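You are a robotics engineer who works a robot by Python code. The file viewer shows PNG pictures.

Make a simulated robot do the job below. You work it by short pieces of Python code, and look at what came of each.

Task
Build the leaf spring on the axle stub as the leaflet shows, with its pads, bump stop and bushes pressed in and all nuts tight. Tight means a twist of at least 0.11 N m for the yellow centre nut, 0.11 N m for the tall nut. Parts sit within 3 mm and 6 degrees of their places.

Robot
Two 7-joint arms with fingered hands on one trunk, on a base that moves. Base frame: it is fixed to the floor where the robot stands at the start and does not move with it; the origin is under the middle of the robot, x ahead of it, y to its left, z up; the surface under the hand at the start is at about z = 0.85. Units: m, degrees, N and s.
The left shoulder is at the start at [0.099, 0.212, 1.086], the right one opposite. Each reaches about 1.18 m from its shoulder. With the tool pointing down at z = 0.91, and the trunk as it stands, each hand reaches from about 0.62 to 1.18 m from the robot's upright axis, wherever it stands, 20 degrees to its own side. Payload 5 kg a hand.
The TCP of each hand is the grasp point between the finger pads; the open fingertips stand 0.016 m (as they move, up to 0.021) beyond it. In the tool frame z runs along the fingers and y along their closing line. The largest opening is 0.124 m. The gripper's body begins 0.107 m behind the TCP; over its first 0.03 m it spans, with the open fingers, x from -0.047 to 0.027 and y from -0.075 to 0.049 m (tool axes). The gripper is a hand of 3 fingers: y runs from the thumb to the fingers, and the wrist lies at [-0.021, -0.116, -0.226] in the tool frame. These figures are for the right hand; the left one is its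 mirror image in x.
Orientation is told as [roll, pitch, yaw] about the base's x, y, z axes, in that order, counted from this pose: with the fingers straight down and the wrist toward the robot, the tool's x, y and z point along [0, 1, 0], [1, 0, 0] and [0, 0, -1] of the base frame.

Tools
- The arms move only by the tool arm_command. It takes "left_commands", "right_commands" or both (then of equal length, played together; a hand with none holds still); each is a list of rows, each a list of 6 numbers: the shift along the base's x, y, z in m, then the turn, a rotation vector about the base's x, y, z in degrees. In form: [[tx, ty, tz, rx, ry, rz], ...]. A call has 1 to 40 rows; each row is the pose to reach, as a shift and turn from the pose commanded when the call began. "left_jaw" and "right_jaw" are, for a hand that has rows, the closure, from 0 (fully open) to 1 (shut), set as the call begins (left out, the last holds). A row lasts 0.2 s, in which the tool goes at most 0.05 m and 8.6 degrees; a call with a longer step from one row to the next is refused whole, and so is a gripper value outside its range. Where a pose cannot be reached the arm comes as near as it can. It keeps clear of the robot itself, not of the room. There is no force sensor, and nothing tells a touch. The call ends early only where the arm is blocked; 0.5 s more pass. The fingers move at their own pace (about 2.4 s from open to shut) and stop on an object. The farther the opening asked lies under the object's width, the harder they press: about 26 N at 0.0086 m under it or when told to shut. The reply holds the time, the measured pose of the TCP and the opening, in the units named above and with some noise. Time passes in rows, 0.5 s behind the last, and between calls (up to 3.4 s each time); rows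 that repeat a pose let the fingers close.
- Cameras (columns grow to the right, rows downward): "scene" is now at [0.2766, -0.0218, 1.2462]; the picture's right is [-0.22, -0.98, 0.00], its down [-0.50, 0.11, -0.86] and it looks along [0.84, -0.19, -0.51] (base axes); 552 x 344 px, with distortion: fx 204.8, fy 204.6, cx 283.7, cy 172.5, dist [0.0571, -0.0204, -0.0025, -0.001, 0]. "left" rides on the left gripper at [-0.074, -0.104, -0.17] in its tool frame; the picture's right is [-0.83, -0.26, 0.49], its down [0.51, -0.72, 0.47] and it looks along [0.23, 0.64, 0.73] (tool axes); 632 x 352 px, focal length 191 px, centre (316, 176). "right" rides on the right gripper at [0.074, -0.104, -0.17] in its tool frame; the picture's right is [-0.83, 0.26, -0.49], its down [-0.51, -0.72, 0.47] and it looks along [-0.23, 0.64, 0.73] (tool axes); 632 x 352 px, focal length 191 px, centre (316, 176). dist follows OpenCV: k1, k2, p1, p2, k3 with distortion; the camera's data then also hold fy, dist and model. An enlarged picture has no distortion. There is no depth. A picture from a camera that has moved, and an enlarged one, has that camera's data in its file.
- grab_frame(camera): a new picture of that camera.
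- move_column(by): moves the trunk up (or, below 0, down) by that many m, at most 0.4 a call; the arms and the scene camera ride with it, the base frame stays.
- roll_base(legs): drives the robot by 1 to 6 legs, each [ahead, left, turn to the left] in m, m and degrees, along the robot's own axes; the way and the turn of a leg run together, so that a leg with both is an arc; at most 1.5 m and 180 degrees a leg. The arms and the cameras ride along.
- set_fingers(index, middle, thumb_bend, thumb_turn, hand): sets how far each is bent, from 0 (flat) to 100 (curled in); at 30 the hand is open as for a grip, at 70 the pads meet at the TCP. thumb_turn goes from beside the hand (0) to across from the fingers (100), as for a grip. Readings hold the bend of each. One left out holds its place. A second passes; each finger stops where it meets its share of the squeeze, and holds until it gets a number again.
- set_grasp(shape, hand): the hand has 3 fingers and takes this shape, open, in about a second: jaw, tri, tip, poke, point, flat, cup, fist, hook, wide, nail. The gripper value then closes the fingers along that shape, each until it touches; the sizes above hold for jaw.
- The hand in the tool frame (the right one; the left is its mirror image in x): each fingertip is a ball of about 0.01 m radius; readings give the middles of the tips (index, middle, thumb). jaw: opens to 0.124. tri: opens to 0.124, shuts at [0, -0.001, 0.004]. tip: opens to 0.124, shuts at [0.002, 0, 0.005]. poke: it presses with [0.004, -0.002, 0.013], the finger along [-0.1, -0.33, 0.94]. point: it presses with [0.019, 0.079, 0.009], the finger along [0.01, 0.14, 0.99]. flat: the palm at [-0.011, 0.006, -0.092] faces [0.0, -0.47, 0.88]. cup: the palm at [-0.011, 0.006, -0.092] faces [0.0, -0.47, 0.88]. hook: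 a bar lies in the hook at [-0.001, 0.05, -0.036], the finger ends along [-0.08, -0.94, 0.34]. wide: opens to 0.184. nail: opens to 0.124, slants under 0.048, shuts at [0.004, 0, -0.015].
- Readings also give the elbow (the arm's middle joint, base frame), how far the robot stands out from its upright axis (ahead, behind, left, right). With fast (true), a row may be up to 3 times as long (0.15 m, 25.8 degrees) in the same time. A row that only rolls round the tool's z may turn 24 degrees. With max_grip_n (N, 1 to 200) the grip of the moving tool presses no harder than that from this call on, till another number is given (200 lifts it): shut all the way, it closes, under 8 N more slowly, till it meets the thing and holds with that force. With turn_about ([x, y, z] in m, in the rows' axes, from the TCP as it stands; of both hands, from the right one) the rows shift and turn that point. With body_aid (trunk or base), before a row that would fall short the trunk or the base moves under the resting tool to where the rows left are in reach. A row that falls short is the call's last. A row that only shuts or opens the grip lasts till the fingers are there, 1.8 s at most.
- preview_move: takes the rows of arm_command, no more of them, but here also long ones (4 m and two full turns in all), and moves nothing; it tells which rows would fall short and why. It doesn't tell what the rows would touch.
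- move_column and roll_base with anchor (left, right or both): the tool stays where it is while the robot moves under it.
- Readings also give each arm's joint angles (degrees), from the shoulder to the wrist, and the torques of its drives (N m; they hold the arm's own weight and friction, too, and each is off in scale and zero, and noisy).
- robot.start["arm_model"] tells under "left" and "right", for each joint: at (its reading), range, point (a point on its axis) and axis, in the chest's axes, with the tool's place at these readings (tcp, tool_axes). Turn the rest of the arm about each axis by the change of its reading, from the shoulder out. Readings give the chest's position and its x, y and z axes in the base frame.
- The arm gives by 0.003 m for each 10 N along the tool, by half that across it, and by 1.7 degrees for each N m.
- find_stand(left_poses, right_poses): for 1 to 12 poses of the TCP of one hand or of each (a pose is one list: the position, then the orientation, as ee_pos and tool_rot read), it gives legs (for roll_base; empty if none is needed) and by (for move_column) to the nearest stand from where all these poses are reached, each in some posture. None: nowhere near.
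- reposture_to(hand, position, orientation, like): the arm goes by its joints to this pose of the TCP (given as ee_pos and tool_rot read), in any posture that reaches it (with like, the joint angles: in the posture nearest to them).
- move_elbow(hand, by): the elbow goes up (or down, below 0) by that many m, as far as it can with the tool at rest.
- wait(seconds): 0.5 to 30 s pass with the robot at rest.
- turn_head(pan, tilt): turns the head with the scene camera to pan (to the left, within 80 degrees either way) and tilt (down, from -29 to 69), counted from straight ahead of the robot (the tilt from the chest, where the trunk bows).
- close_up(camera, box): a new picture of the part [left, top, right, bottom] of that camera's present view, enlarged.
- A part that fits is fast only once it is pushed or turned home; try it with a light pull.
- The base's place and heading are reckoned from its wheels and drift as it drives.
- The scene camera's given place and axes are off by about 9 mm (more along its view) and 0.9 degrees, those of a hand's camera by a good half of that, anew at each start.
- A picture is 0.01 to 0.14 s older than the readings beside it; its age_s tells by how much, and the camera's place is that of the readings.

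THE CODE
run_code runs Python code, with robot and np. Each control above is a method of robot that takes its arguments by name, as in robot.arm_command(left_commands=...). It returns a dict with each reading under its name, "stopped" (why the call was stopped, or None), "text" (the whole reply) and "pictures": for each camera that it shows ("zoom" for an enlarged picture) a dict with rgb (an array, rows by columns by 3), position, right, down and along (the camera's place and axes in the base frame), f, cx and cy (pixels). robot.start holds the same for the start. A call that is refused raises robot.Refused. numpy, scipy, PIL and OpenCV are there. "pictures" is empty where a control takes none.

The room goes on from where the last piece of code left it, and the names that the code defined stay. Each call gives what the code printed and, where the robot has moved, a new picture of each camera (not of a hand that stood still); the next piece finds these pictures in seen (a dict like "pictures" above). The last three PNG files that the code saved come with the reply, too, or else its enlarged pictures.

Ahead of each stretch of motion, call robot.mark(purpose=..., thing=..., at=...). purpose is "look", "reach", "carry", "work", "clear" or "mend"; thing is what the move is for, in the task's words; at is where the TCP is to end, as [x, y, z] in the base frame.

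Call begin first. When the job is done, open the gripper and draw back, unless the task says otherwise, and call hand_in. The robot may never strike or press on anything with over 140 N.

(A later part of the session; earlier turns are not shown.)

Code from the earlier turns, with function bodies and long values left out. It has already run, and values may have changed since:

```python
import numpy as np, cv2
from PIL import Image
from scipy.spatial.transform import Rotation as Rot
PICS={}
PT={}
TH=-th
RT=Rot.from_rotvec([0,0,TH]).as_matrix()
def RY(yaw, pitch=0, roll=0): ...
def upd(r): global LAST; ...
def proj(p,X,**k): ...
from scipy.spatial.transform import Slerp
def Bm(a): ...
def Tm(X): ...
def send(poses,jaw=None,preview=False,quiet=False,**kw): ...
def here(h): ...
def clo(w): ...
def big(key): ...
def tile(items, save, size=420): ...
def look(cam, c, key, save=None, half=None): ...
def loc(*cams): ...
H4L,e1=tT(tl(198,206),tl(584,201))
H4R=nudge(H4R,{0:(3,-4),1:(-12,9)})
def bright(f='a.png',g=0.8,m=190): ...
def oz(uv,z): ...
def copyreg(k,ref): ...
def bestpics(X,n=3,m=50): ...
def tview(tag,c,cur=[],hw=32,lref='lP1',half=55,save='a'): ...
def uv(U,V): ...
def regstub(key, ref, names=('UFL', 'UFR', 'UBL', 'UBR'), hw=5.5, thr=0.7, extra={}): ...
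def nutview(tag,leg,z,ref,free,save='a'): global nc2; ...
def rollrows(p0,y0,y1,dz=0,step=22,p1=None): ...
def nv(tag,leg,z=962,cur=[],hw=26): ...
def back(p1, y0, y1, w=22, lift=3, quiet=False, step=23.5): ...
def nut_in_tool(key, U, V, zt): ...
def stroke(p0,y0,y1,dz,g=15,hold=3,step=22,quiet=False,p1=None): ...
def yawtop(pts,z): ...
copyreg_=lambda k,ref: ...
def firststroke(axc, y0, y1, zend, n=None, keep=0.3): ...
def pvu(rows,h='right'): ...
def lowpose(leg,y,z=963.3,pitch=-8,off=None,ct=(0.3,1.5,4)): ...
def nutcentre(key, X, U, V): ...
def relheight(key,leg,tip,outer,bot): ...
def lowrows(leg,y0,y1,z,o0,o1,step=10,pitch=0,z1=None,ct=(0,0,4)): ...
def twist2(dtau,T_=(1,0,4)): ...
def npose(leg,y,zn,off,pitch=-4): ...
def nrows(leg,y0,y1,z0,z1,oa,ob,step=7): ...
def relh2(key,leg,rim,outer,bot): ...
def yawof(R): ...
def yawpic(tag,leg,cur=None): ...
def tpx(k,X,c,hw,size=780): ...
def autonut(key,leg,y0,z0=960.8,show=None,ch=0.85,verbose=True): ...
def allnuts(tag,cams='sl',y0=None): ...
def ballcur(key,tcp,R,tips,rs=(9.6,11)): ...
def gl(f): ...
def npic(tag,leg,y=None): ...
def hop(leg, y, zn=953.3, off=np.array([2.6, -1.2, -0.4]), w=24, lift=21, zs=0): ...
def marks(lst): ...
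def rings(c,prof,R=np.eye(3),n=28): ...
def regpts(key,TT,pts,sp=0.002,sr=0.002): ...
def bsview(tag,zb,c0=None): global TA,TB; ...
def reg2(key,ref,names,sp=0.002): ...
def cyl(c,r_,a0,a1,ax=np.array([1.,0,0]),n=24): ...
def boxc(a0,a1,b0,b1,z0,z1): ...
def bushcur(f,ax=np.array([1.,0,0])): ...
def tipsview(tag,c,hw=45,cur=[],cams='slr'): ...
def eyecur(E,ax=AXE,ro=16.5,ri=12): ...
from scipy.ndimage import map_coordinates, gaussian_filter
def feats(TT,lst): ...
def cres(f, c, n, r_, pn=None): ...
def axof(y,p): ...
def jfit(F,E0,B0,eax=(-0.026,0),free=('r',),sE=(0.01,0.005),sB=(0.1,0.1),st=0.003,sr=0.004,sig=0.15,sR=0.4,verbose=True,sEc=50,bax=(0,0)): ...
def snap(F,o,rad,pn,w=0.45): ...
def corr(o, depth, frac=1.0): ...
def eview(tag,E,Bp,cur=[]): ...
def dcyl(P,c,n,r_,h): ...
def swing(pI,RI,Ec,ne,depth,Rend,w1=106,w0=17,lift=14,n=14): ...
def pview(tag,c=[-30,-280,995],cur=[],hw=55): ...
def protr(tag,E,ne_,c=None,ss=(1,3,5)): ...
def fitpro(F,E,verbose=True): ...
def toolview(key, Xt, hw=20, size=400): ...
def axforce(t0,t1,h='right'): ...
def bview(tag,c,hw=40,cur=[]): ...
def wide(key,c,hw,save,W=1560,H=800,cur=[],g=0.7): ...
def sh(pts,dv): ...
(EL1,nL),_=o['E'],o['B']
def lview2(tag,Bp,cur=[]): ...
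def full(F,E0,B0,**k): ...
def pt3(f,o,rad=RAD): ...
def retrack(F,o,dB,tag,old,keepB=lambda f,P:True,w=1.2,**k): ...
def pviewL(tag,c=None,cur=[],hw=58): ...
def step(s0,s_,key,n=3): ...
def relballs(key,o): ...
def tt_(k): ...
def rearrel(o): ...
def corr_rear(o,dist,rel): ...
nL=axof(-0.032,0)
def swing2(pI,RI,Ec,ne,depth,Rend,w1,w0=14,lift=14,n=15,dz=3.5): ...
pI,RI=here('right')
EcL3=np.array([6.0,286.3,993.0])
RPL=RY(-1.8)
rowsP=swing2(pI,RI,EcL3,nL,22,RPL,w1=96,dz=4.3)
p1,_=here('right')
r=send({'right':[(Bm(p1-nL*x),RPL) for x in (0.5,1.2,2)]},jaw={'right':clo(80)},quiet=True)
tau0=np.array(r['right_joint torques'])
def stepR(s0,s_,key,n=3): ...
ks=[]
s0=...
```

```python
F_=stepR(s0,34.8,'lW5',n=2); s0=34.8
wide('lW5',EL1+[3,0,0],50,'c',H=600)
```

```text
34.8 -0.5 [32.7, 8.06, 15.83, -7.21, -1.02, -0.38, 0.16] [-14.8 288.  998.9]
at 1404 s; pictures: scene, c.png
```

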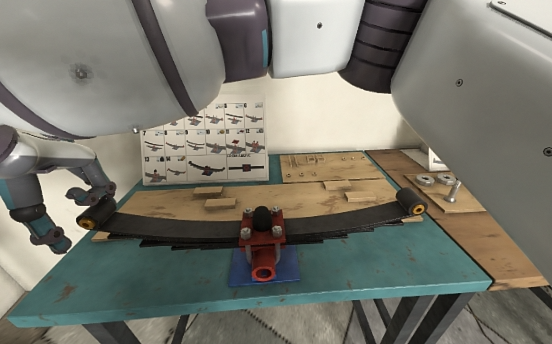

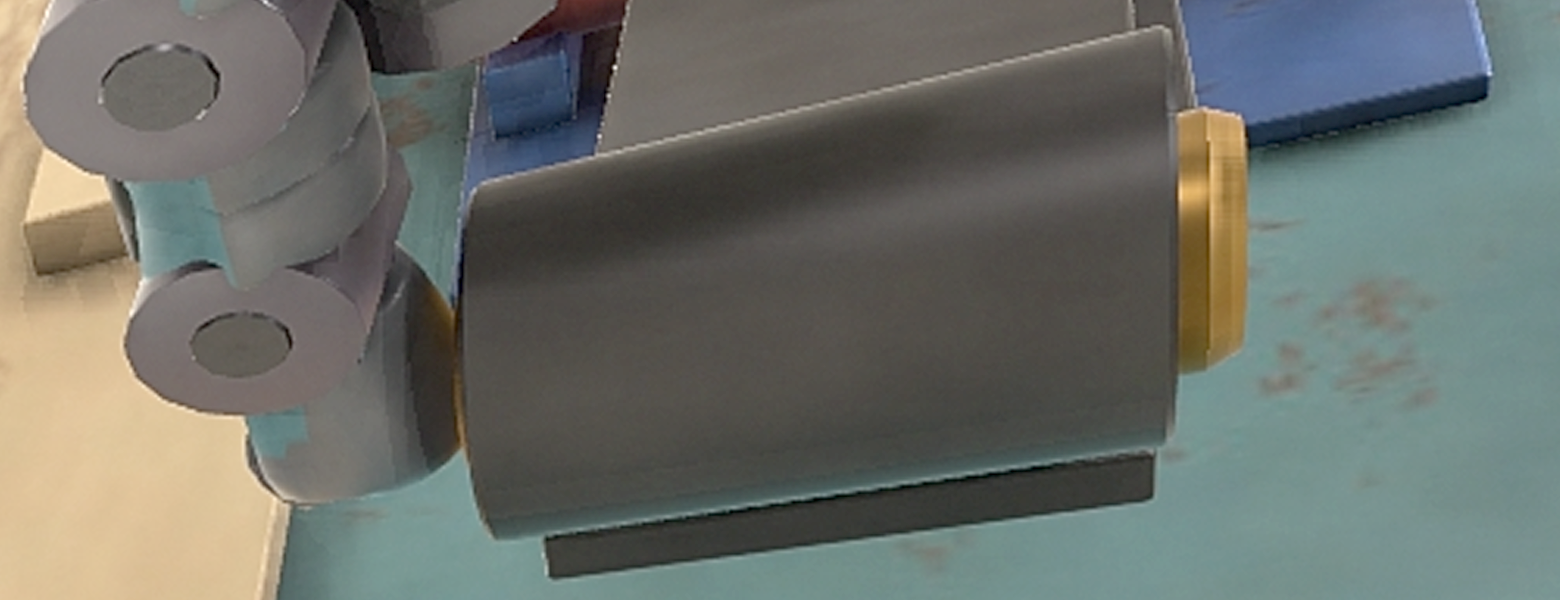

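```python
p1,_=here('right'); print(p1)
robot.mark(purpose='work',thing='centre the second orange bush in the left eye',at=list(Bm(p1+20*nL)))
r=send({'right':[(Bm(p1+nL*x+[0,-0.4*x/17,-0.8*x/17]),RPL) for x in (4,9,13,15.5,17)]},jaw={'right':clo(58)})
look('left',EL1+[4,0,0],'lX0',half=42); copyreg('lX0','lS8'); wide('lX0',EL1+[3,0,0],50,'c',H=600)
```

```text
[-14.7894 286.9653 997.3   ]
clock 1405.4 stopped None
right T [  2.3 288.6 996.7] rpy [ 0.2  0.1 -1.8] w 0.0549 tip bend [51.0, 93.0, 53.0, 100.0] 
   tips [[0.0, 0.0382, 0.0048], [-0.0136, -0.004, -0.0581], [0.0004, -0.0378, 0.0038]] 
   q [150.1, -4.2, -90.9, 102.0, 77.1, -93.3, 107.0] tau [32.47, 8.18, 15.53, -5.75, -1.33, -0.33, 0.16] elbow [-0.041 -0.166  1.264]
at 1405 s; pictures: scene, right, c.png
```

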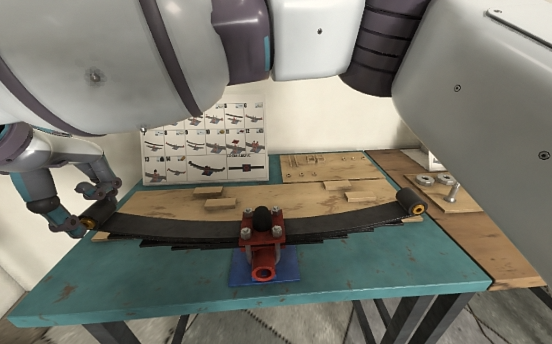

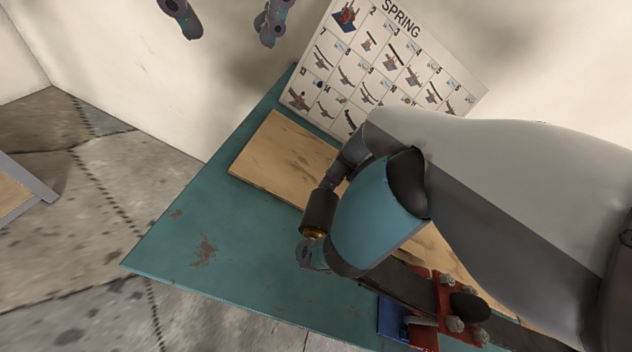

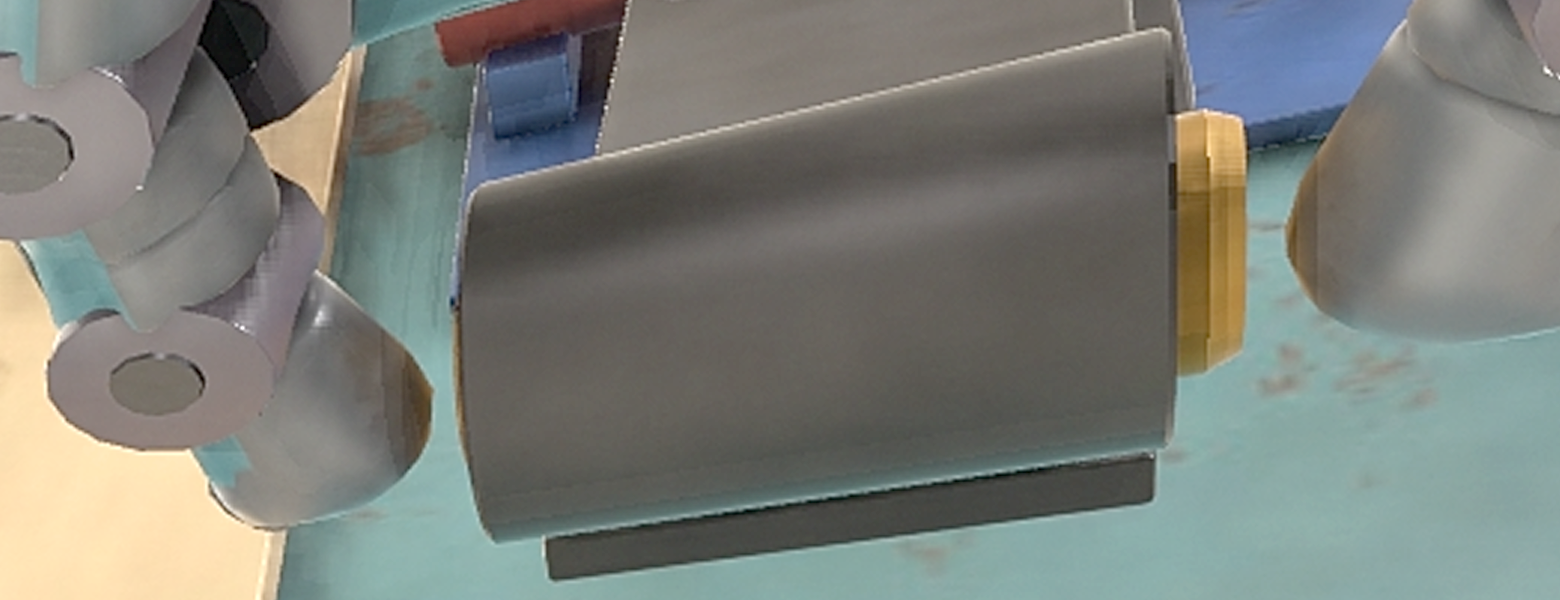

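```python
p1,_=here('right'); pC=p1+nL*1.0+[0,0,0.6]
r=send({'right':[(Bm(pC),RPL)]},jaw={'right':1.0},max_grip_n=25)
look('left',EL1+[4,0,0],'lX1',half=42); copyreg('lX1','lS8'); wide('lX1',EL1+[3,0,0],50,'c',H=600)
```

```text
clock 1406.1 stopped None
right T [  3.2 287.8 996.4] rpy [ 0.2  0.1 -1.8] w 0.0478 tip bend [54.0, 93.0, 54.0, 100.0] 
   tips [[0.0013, 0.0335, 0.0048], [-0.0136, -0.004, -0.0581], [0.0004, -0.034, 0.0044]] 
   q [150.1, -4.0, -90.9, 102.1, 77.0, -93.3, 106.9] tau [32.76, 7.66, 14.75, -6.48, -1.28, -0.56, -0.03] elbow [-0.04  -0.168  1.263]
at 1406 s; pictures: scene, right, c.png
```

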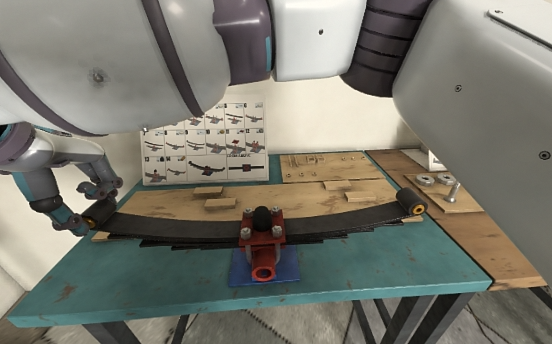

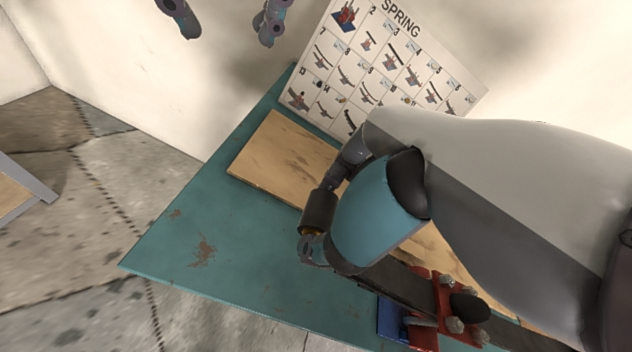

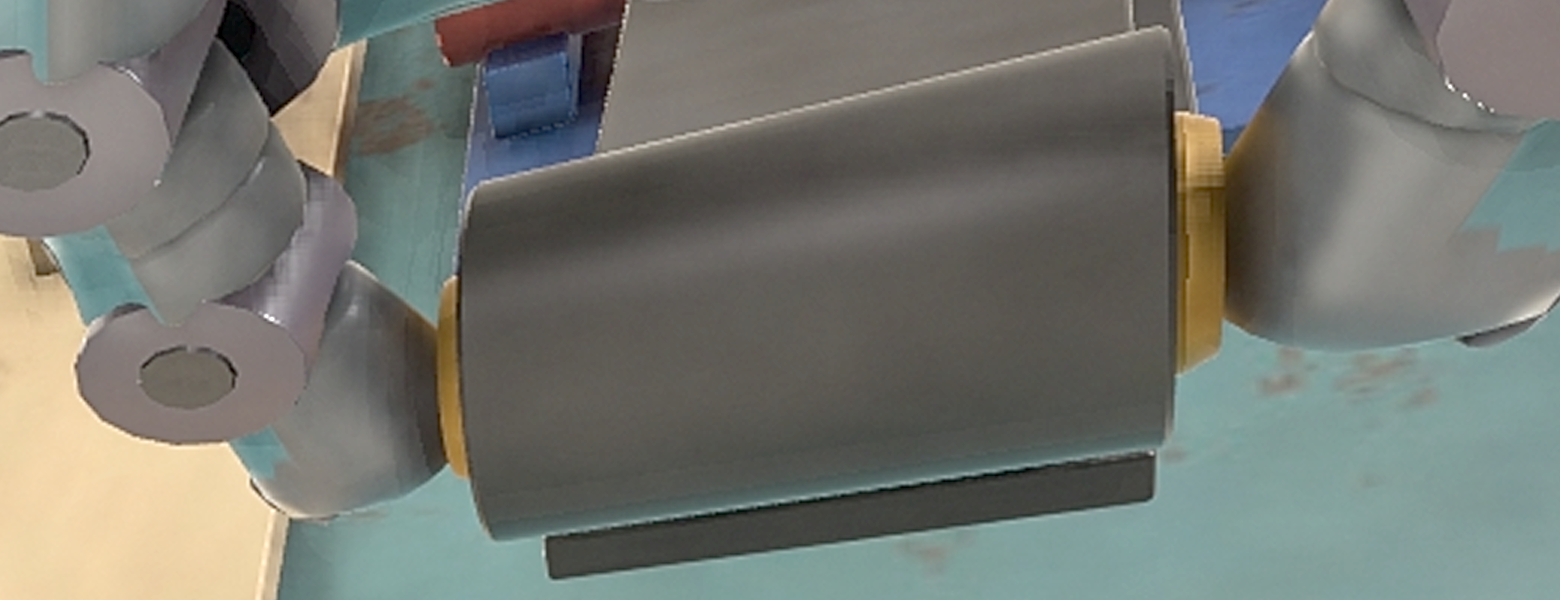

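```python
r=send({'right':[(Bm(pC),RPL)]},jaw={'right':clo(57)},max_grip_n=25,quiet=True)
r=upd(robot.wait(seconds=2.0)); tau0=np.array(r['right_joint torques'])
look('left',EL1+[4,0,0],'lX2',half=42); copyreg('lX2','lS8'); wide('lX2',EL1+[3,0,0],50,'a',H=600)
r=send({'right':[(Bm(pC+nL*x),RPL) for x in (2,3.5,4.8)]}); print(axforce(tau0,r['right_joint torques']))
look('left',EL1+[4,0,0],'lX3',half=42); copyreg('lX3','lS8'); wide('lX3',EL1+[3,0,0],50,'c',H=600)
```

```text
clock 1410.1 stopped None
right T [  7.5 287.3 997. ] rpy [ 0.2  0.1 -1.8] w 0.0561 tip bend [51.0, 93.0, 52.0, 100.0] 
   tips [[-0.0001, 0.038, 0.0046], [-0.0124, -0.0039, -0.0553], [0.0001, -0.0394, 0.0046]] 
   q [150.0, -4.0, -90.9, 101.4, 76.9, -93.2, 106.3] tau [32.55, 8.72, 15.11, -7.0, -1.27, -0.39, 0.19] elbow [-0.037 -0.168  1.262]
0.8849508808727781
at 1410 s; pictures: scene, right, a.png, c.png
```

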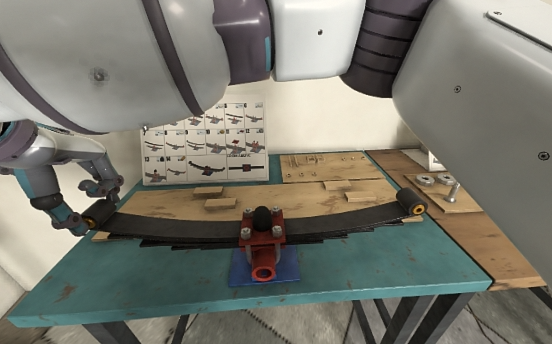

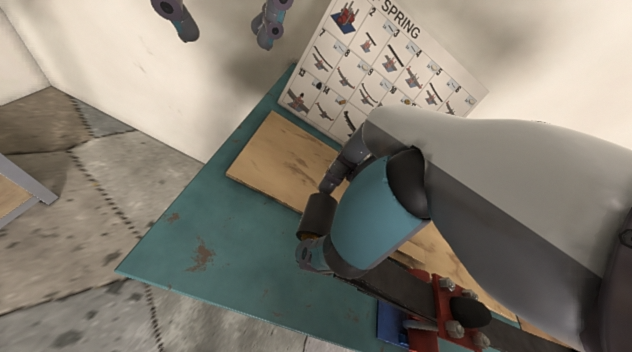

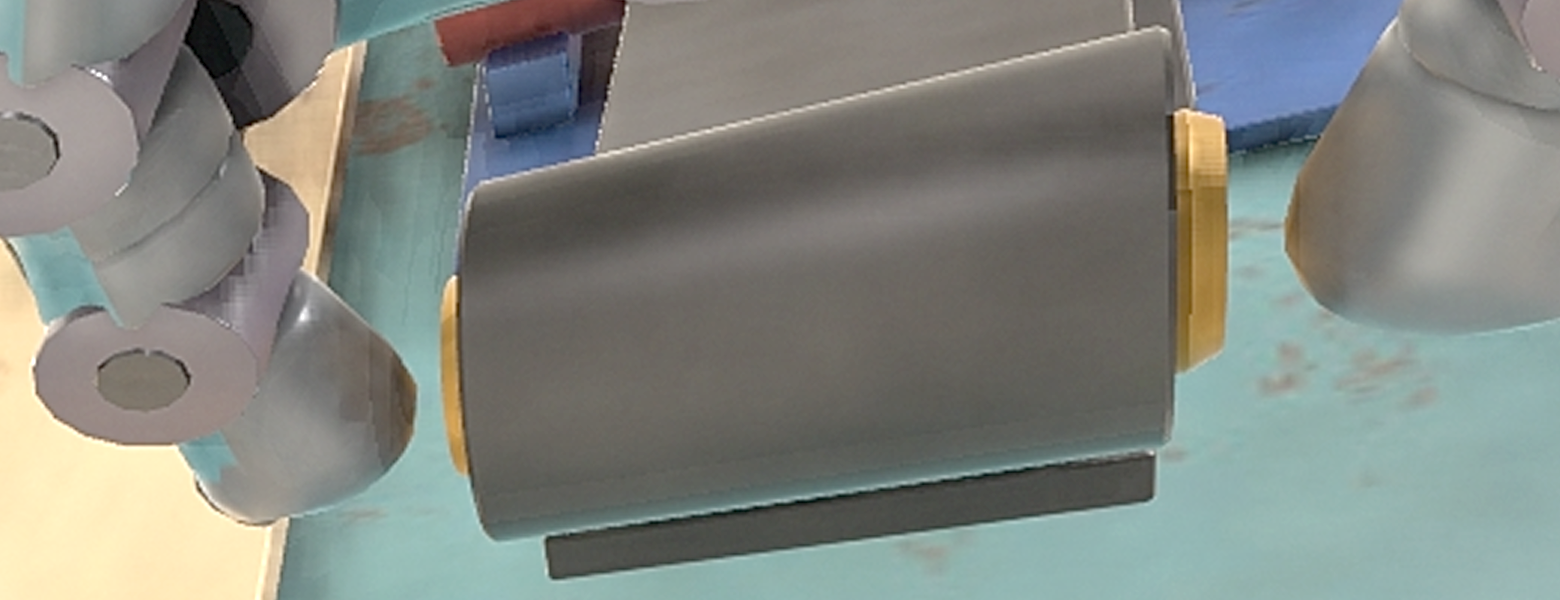

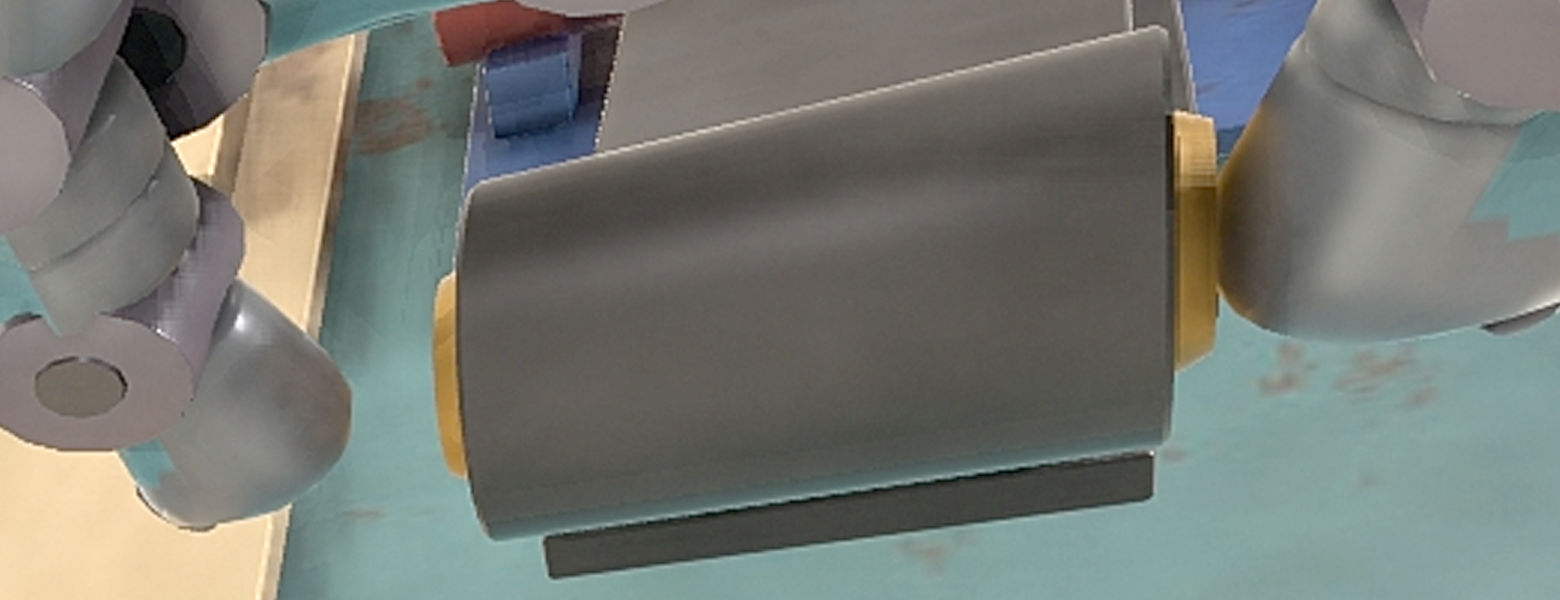

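```python
r=send({'right':[(Bm(pC+nL*6.3),RPL)]}); print(axforce(tau0,r['right_joint torques']))
look('left',EL1+[4,0,0],'lX4',half=42); copyreg('lX4','lS8'); wide('lX4',EL1+[3,0,0],50,'c',H=600)
```

```text
clock 1410.6 stopped None
right T [ 10.  287.5 997.5] rpy [ 0.2  0.1 -1.8] w 0.0563 tip bend [51.0, 93.0, 52.0, 100.0] 
   tips [[-0.0001, 0.038, 0.0046], [-0.0124, -0.0039, -0.0553], [0.0001, -0.0394, 0.0046]] 
   q [149.9, -3.9, -91.0, 101.2, 76.8, -93.1, 106.0] tau [32.4, 8.55, 15.76, -7.14, -1.26, -0.3, 0.03] elbow [-0.037 -0.168  1.262]
0.6176536052760971
at 1411 s; pictures: scene, c.png
```

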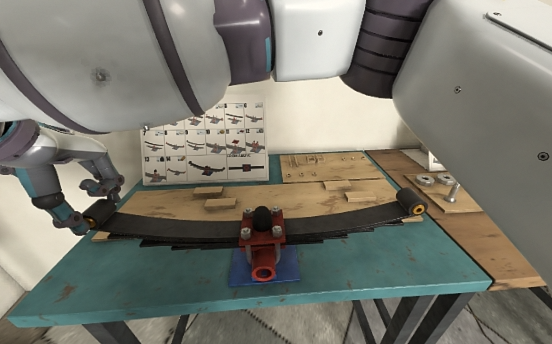

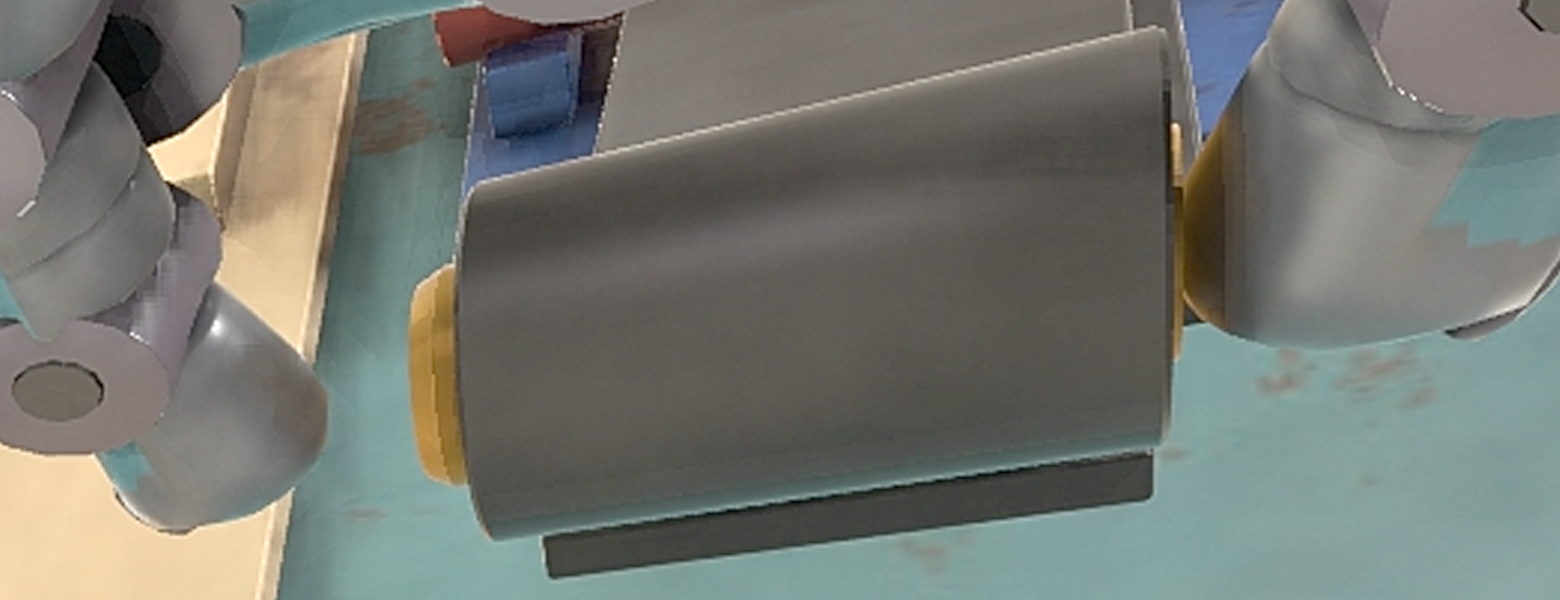

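```python
import linecache,re
ks=[k for k in linecache.cache if k.startswith('code')]; print(len(ks),ks[:3],ks[-3:])
hits=[]
for k in ks:
    src=''.join(linecache.cache[k][2]) if len(linecache.cache[k])>2 else ''
    for m_ in re.finditer(r"robot\.mark\(purpose='(\w+)',thing=('[^']*'|\"[^\"]*\")",src):
        if 'pad' in m_.group(2): hits.append((k,m_.group(1),m_.group(2)))
print(hits)
```

```text
648 ['code0', 'code1', 'code2'] ['code645', 'code646', 'code647']
[('code56', 'reach', "'pad'"), ('code62', 'carry', "'pad'"), ('code69', 'work', "'pad: press in'"), ('code71', 'work', "'pad: light pull'"), ('code72', 'work', "'pad: press home'"), ('code74', 'clear', "'pad'"), ('code74', 'reach', "'pad'"), ('code77', 'carry', "'pad'"), ('code82', 'mend', "'pad: fetch another after one slipped'"), ('code82', 'carry', "'pad'"), ('code85', 'mend', "'pad: let it settle on its peg'"), ('code88', 'mend', "'pad: stand it up'"), ('code89', 'reach', "'pad'"), ('code90', 'carry', "'pad'"), ('code99', 'work', "'pad: press home'"), ('code99', 'work', "'pad: light pull'"), ('code102', 'clear', "'pad'"), ('code140', 'reach', "'pad'"), ('code151', 'work', "'pad, press it into the third leaf'"), ('code154', 'reach', "'pad'"), ('code161', 'work', "'pad, press it into the third leaf'"), ('code167', 'clear', "'pad'"), ('code178', 'mend', "'pad that fell between the blocks'"), ('code184', 'mend', "'pad, flipped on edge: stand it on its peg again'"), ('code190', 'reach', "'pad'"), ('code194', 'carry', "'pad'"), ('code197', 'mend', "'pad, tipped: stand it on its peg again'"), ('code199', 'reach', "'pad'"), ('code200', 'carry', "'pad'"), ('code203', 'work', "'pad, press it into the fourth leaf'"), ('code210', 'clear', "'pad'"), ('code210', 'reach', "'pad'"), ('code214', 'carry', "'pad'"), ('code217',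 'work', "'pad, press it into the fourth leaf'"), ('code221', 'clear', "'pad'")]
at 1411 s; pictures: none, as the robot has not moved
```

```python
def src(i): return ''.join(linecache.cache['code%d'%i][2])
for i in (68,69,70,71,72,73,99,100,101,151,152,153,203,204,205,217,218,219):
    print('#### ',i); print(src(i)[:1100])
```

```text
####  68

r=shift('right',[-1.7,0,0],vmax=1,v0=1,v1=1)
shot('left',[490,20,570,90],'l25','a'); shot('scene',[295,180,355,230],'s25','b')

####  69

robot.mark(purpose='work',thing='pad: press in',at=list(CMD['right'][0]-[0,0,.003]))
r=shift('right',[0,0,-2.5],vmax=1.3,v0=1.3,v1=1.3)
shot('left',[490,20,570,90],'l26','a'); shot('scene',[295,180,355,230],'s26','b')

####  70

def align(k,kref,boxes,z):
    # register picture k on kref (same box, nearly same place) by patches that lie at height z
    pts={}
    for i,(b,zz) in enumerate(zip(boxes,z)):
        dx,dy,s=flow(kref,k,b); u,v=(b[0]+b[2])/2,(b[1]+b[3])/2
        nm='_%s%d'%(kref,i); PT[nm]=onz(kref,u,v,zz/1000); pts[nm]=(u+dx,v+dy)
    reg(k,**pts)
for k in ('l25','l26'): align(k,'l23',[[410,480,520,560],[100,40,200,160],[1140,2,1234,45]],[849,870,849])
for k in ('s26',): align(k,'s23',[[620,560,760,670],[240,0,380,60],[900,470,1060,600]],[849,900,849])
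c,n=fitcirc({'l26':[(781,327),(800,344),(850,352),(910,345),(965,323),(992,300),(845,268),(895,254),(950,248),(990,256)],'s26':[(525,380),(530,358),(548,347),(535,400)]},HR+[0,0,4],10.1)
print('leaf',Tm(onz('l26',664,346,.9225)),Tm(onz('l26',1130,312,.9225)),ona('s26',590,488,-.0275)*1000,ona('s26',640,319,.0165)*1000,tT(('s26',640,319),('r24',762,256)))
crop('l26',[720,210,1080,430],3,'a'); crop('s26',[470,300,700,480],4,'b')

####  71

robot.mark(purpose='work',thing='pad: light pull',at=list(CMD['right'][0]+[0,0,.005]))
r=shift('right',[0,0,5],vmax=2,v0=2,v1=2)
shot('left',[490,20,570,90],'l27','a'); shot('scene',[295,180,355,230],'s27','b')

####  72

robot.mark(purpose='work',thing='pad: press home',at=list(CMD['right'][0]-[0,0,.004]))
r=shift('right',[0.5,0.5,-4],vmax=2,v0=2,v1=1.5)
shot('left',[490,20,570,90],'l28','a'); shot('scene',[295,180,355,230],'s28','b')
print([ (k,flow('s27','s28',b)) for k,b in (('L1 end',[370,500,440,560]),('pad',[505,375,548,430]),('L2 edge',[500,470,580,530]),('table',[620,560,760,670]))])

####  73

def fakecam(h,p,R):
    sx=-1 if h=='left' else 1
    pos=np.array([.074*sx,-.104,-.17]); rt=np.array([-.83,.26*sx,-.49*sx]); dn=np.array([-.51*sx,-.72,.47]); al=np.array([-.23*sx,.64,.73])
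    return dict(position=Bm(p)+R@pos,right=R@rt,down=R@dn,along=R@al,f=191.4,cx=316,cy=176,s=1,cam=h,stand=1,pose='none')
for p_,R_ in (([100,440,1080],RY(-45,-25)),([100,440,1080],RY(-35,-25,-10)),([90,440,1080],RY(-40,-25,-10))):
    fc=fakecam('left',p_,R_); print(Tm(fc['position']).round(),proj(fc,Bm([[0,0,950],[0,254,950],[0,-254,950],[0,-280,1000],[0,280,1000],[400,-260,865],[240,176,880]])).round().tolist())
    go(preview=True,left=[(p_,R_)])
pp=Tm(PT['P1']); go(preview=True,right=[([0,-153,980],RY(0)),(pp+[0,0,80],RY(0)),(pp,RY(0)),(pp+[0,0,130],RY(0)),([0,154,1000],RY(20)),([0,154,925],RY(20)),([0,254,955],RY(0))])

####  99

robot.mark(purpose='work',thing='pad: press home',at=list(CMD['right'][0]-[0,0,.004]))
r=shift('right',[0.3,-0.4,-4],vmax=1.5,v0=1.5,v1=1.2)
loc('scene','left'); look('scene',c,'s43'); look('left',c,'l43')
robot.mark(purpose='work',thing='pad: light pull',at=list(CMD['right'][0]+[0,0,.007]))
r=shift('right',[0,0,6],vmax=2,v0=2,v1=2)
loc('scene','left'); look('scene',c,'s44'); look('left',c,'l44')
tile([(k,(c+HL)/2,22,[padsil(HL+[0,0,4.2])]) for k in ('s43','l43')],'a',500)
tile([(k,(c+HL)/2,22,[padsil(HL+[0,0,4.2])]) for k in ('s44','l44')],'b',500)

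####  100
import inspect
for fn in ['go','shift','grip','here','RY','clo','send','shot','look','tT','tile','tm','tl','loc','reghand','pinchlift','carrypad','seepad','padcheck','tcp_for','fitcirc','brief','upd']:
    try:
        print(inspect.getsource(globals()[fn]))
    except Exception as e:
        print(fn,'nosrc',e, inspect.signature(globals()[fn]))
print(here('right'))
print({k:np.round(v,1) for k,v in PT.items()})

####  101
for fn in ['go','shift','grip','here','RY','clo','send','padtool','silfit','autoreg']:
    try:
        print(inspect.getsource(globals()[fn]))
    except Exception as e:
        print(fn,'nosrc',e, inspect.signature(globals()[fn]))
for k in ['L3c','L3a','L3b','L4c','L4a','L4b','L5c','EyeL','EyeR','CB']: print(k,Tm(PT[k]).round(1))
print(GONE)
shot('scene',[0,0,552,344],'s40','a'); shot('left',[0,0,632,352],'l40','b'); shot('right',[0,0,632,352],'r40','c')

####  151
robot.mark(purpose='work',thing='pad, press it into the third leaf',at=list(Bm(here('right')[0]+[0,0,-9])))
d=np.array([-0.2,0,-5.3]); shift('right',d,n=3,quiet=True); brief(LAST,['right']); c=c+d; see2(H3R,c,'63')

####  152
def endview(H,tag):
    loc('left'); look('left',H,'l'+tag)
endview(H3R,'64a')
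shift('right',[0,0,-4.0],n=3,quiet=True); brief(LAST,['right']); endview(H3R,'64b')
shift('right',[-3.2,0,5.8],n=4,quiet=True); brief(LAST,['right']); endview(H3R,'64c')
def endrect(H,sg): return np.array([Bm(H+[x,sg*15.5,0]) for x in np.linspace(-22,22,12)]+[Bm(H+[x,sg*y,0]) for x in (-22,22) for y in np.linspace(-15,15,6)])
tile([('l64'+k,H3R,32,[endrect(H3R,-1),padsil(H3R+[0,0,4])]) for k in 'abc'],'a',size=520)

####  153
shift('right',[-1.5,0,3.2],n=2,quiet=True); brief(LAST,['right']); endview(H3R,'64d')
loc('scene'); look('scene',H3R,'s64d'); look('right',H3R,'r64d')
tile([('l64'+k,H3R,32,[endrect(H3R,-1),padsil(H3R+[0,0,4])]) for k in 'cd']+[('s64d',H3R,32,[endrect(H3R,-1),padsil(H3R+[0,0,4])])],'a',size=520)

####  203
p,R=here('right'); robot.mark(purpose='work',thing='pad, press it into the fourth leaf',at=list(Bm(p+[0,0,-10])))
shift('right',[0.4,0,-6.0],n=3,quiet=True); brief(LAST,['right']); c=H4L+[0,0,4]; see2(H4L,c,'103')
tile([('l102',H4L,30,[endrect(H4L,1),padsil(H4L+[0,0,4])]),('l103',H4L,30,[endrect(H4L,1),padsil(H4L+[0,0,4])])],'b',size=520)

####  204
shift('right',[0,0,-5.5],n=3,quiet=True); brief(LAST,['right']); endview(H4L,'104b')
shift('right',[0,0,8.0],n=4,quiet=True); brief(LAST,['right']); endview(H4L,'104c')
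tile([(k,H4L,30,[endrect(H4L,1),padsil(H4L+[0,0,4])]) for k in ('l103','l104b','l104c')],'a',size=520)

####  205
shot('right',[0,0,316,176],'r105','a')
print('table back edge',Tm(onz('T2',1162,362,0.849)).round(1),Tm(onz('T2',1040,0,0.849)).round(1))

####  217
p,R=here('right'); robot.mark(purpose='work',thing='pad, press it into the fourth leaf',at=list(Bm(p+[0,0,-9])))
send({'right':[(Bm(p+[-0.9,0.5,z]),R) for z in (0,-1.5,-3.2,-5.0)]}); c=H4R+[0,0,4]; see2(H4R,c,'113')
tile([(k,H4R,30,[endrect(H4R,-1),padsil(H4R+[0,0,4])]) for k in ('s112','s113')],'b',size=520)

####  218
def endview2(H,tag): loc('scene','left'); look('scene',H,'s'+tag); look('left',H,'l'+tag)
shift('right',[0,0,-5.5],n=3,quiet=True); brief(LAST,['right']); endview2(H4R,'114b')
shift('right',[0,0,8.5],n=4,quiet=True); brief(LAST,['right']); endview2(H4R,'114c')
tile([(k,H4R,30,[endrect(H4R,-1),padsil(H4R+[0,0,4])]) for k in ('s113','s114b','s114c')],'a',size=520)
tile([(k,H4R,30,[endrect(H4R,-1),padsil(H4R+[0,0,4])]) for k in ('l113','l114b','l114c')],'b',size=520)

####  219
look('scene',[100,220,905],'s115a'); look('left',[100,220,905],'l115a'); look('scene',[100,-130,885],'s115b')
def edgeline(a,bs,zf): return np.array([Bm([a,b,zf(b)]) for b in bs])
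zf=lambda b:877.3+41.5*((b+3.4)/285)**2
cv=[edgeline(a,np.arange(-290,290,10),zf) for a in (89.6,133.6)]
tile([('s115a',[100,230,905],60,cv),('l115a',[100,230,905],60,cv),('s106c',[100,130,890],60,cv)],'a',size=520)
at 1411 s; pictures: none, as the robot has not moved
```

```python
tile([(k,H4L+[0,0,4],24,[]) for k in ('l102','l103','l104b','l104c')],'a',size=395); bright('a.png',0.75)
tile([(k,H4R+[0,0,4],24,[]) for k in ('s112','s113','s114b','s114c')],'b',size=395); bright('b.png',0.75)
for k in ('EyeL','EyeR','L5c'): print(k,Tm(PT[k]).round(1))
print(np.degrees(TH))
```

```text
EyeL [ 90.7 281.3 929.7]
EyeR [  90.3 -288.3  929.8]
L5c [111.6  -3.4 877.3]
-22.806620928771746
at 1411 s; pictures: a.png, b.png
```

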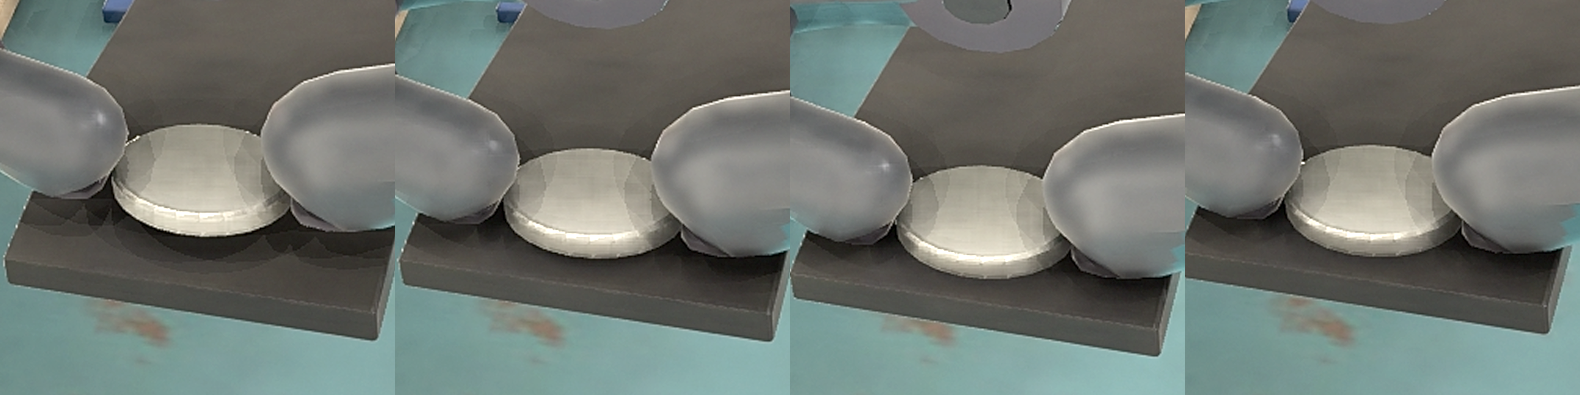

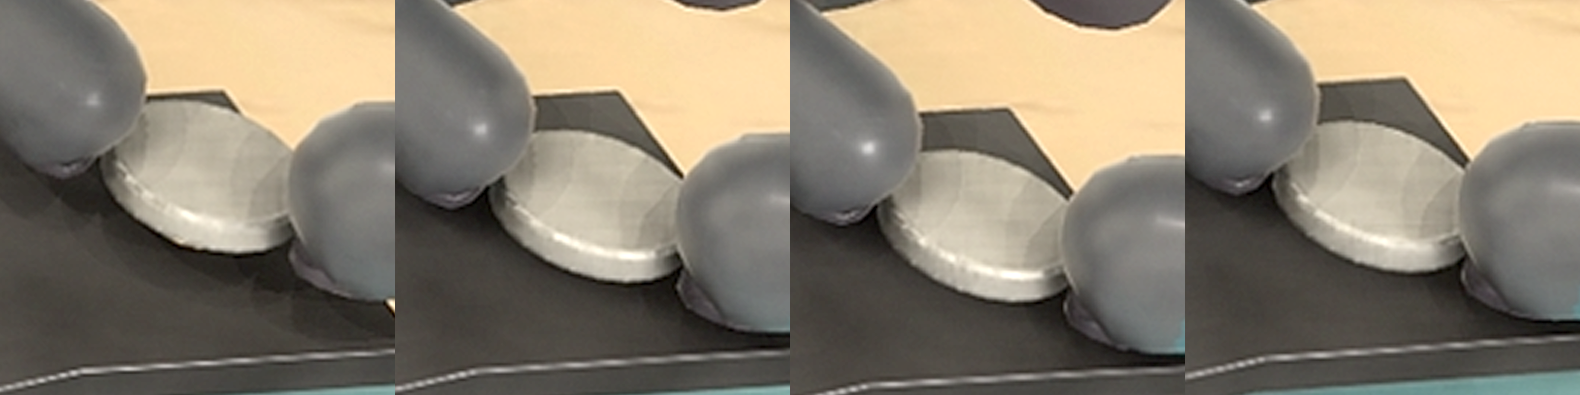

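```python
p1,_=here('right'); print(p1)
robot.mark(purpose='work',thing='square the top leaf on the axle stub',at=list(Bm(p1+[-20,0,17])))
W=[(-1.5,0,5),(-3,0,13),(-6,0,17),(-10,0,17),(-12.5,0,17),(-15,0,17),(-17,0,17)]
r=send({'right':[(Bm(p1+np.array(w)),RPL) for w in W]}); print(axforce(tau0,r['right_joint torques']))
look('left',EL1+[0,0,0],'lY0',half=46); copyreg('lY0','lS8'); wide('lY0',EL1+[3,0,0],50,'c',H=700)
```

```text
[  9.4982 285.7881 997.1   ]
clock 1412.5 stopped None
right T [  -8.   287.7 1015.2] rpy [ 0.2  0.  -1.8] w 0.0588 tip bend [49.0, 93.0, 52.0, 100.0] 
   tips [[0.0002, 0.0398, 0.0047], [-0.0124, -0.0039, -0.0553], [0.0001, -0.0394, 0.0046]] 
   q [151.9, -4.2, -89.7, 102.2, 78.8, -94.2, 107.1] tau [31.73, 5.9, 14.18, -5.24, -0.28, 0.1, 0.01] elbow [-0.049 -0.165  1.276]
-3.939867864541005
at 1412 s; pictures: scene, right, c.png
```

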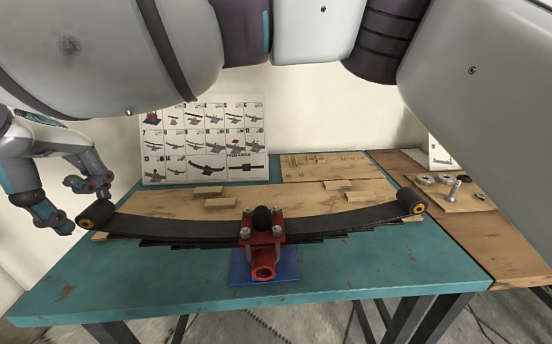

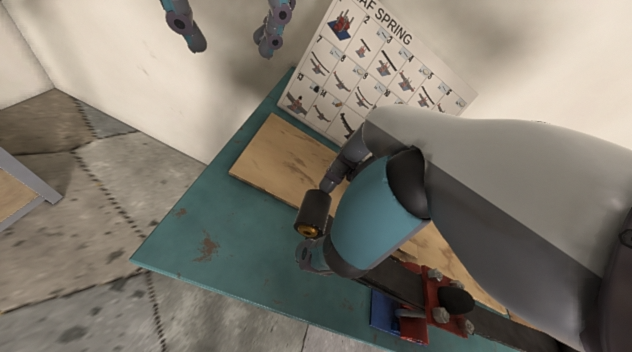

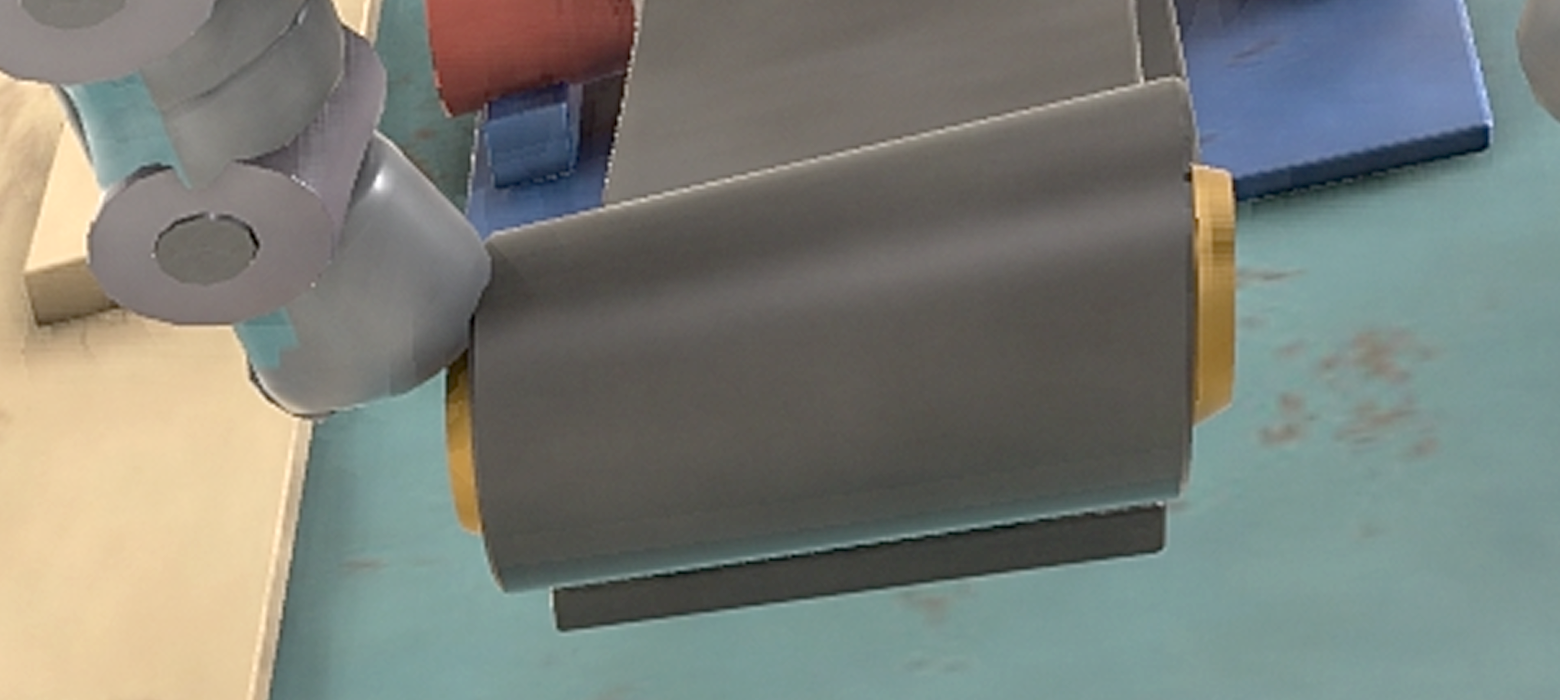

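```python
def eyefront(key):
    # a-coordinate of the left eye's front edge from the left camera (edge search along the axis)
    im=big(key).astype(float); out=[]
    for dz,db in ((13.5,-9.5),(-11,12)):
        A=np.linspace(-34,-12,221); P=np.array([Bm([a,281.7+db,994.4+dz]) for a in A]); uv=proj(key,P)
        pr=np.stack([map_coordinates(im[...,c],[uv[:,1]-.5,uv[:,0]-.5],order=1) for c in range(3)],-1)
        g_=np.linalg.norm(pr[6:]-pr[:-6],axis=1); out.append(A[3:-3][g_.argmax()])
    return np.round(out,1)
print('before',eyefront('lX4'),eyefront('lY0'))
for i,x in enumerate((-21,-24)):
    pc,_=here('right'); tg=p1+[x,0,17]
    r=send({'right':[(Bm(pc+(tg-pc)*u),RPL) for u in (0.25,0.5,0.75,1,1)]},quiet=True)
    look('left',EL1+[0,0,0],'lY%d'%(i+1),half=46); copyreg('lY%d'%(i+1),'lS8'); print(x,round(axforce(tau0,r['right_joint torques']),1),eyefront('lY%d'%(i+1)),r['right_gripper_width'])
wide('lY2',EL1+[3,0,0],50,'c',H=700)
```

```text
before [-24.5 -17.3] [-17.  -18.4]
-21 -7.0 [-33.4 -19.6] 0.0597
-24 -8.7 [-22.6 -22.2] 0.0587
at 1415 s; pictures: scene, right, c.png
```

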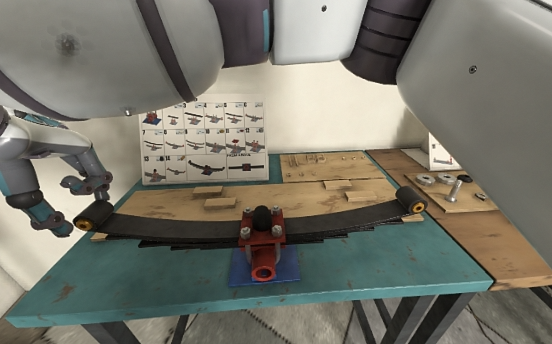

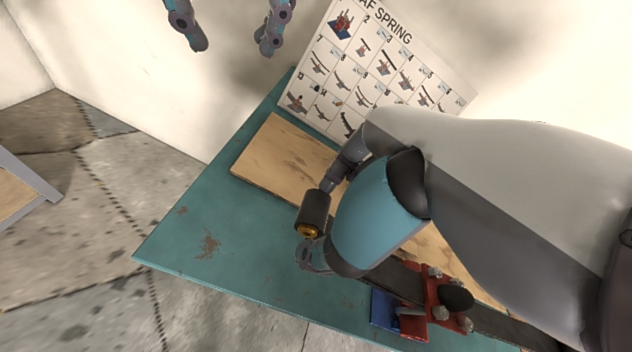

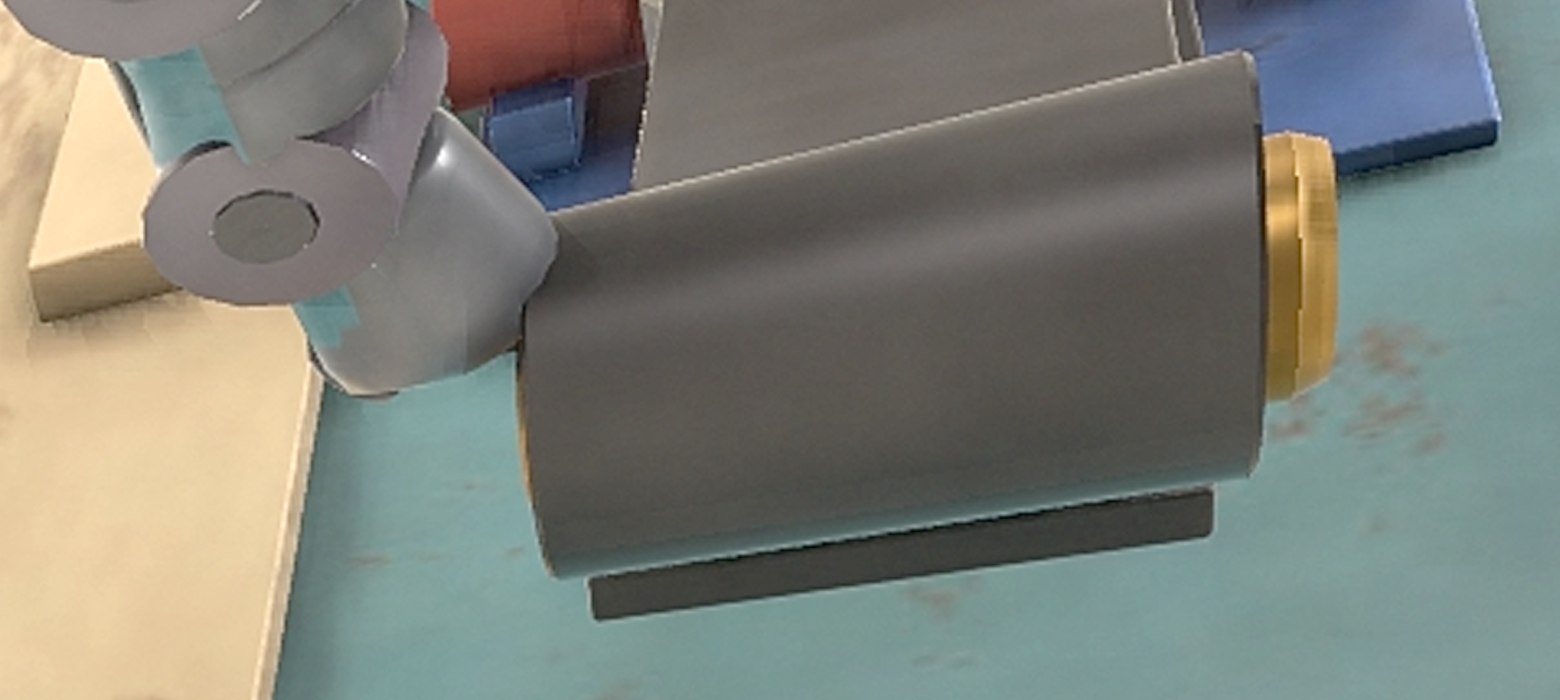

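```python
loc('scene'); look('scene',[0,0,900],'sZ1',half=42)
print([k for k in PICS if k.startswith('auto_scene')][-30:])
old='auto_scene_1261.8'; new=[k for k in PICS if k.startswith('auto_scene')][-1]
print(PICS[old]['rgb'].shape,PICS[new]['rgb'].shape)
tile([(old,[-20,0,890],110,[]),(new,[-20,0,890],110,[])],'a',size=780)
im=np.array(Image.open('a.png')); a_,b_=im[:,:780],im[:,780:]
Image.fromarray(np.dstack([a_[...,2],b_[...,2],b_[...,2]])).save('b.png'); bright('b.png',0.7,140)
```

```text
autoreg [('scene', 42)]
['auto_scene_1282.2', 'auto_scene_1284.3', 'auto_scene_1286.6', 'auto_scene_1287.7', 'auto_scene_1288.8', 'auto_scene_1289.4', 'auto_scene_1290.4', 'auto_scene_1293.7', 'auto_scene_1294.5', 'auto_scene_1295.1', 'auto_scene_1295.9', 'auto_scene_1297.6', 'auto_scene_1298.3', 'auto_scene_1299.1', 'auto_scene_1304.6', 'auto_scene_1306.1', 'auto_scene_1307.9', 'auto_scene_1313.7', 'auto_scene_1314.9', 'auto_scene_1315.6', 'auto_scene_1322.0', 'auto_scene_1332.8', 'auto_scene_1343.6', 'auto_scene_1353.2', 'auto_scene_1362.5', 'auto_scene_1371.7', 'auto_scene_1381.7', 'auto_scene_1383.7', 'auto_scene_1394.2', 'auto_scene_1415.2']
(347, 552, 3) (347, 552, 3)
at 1415 s; pictures: a.png, b.png
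```

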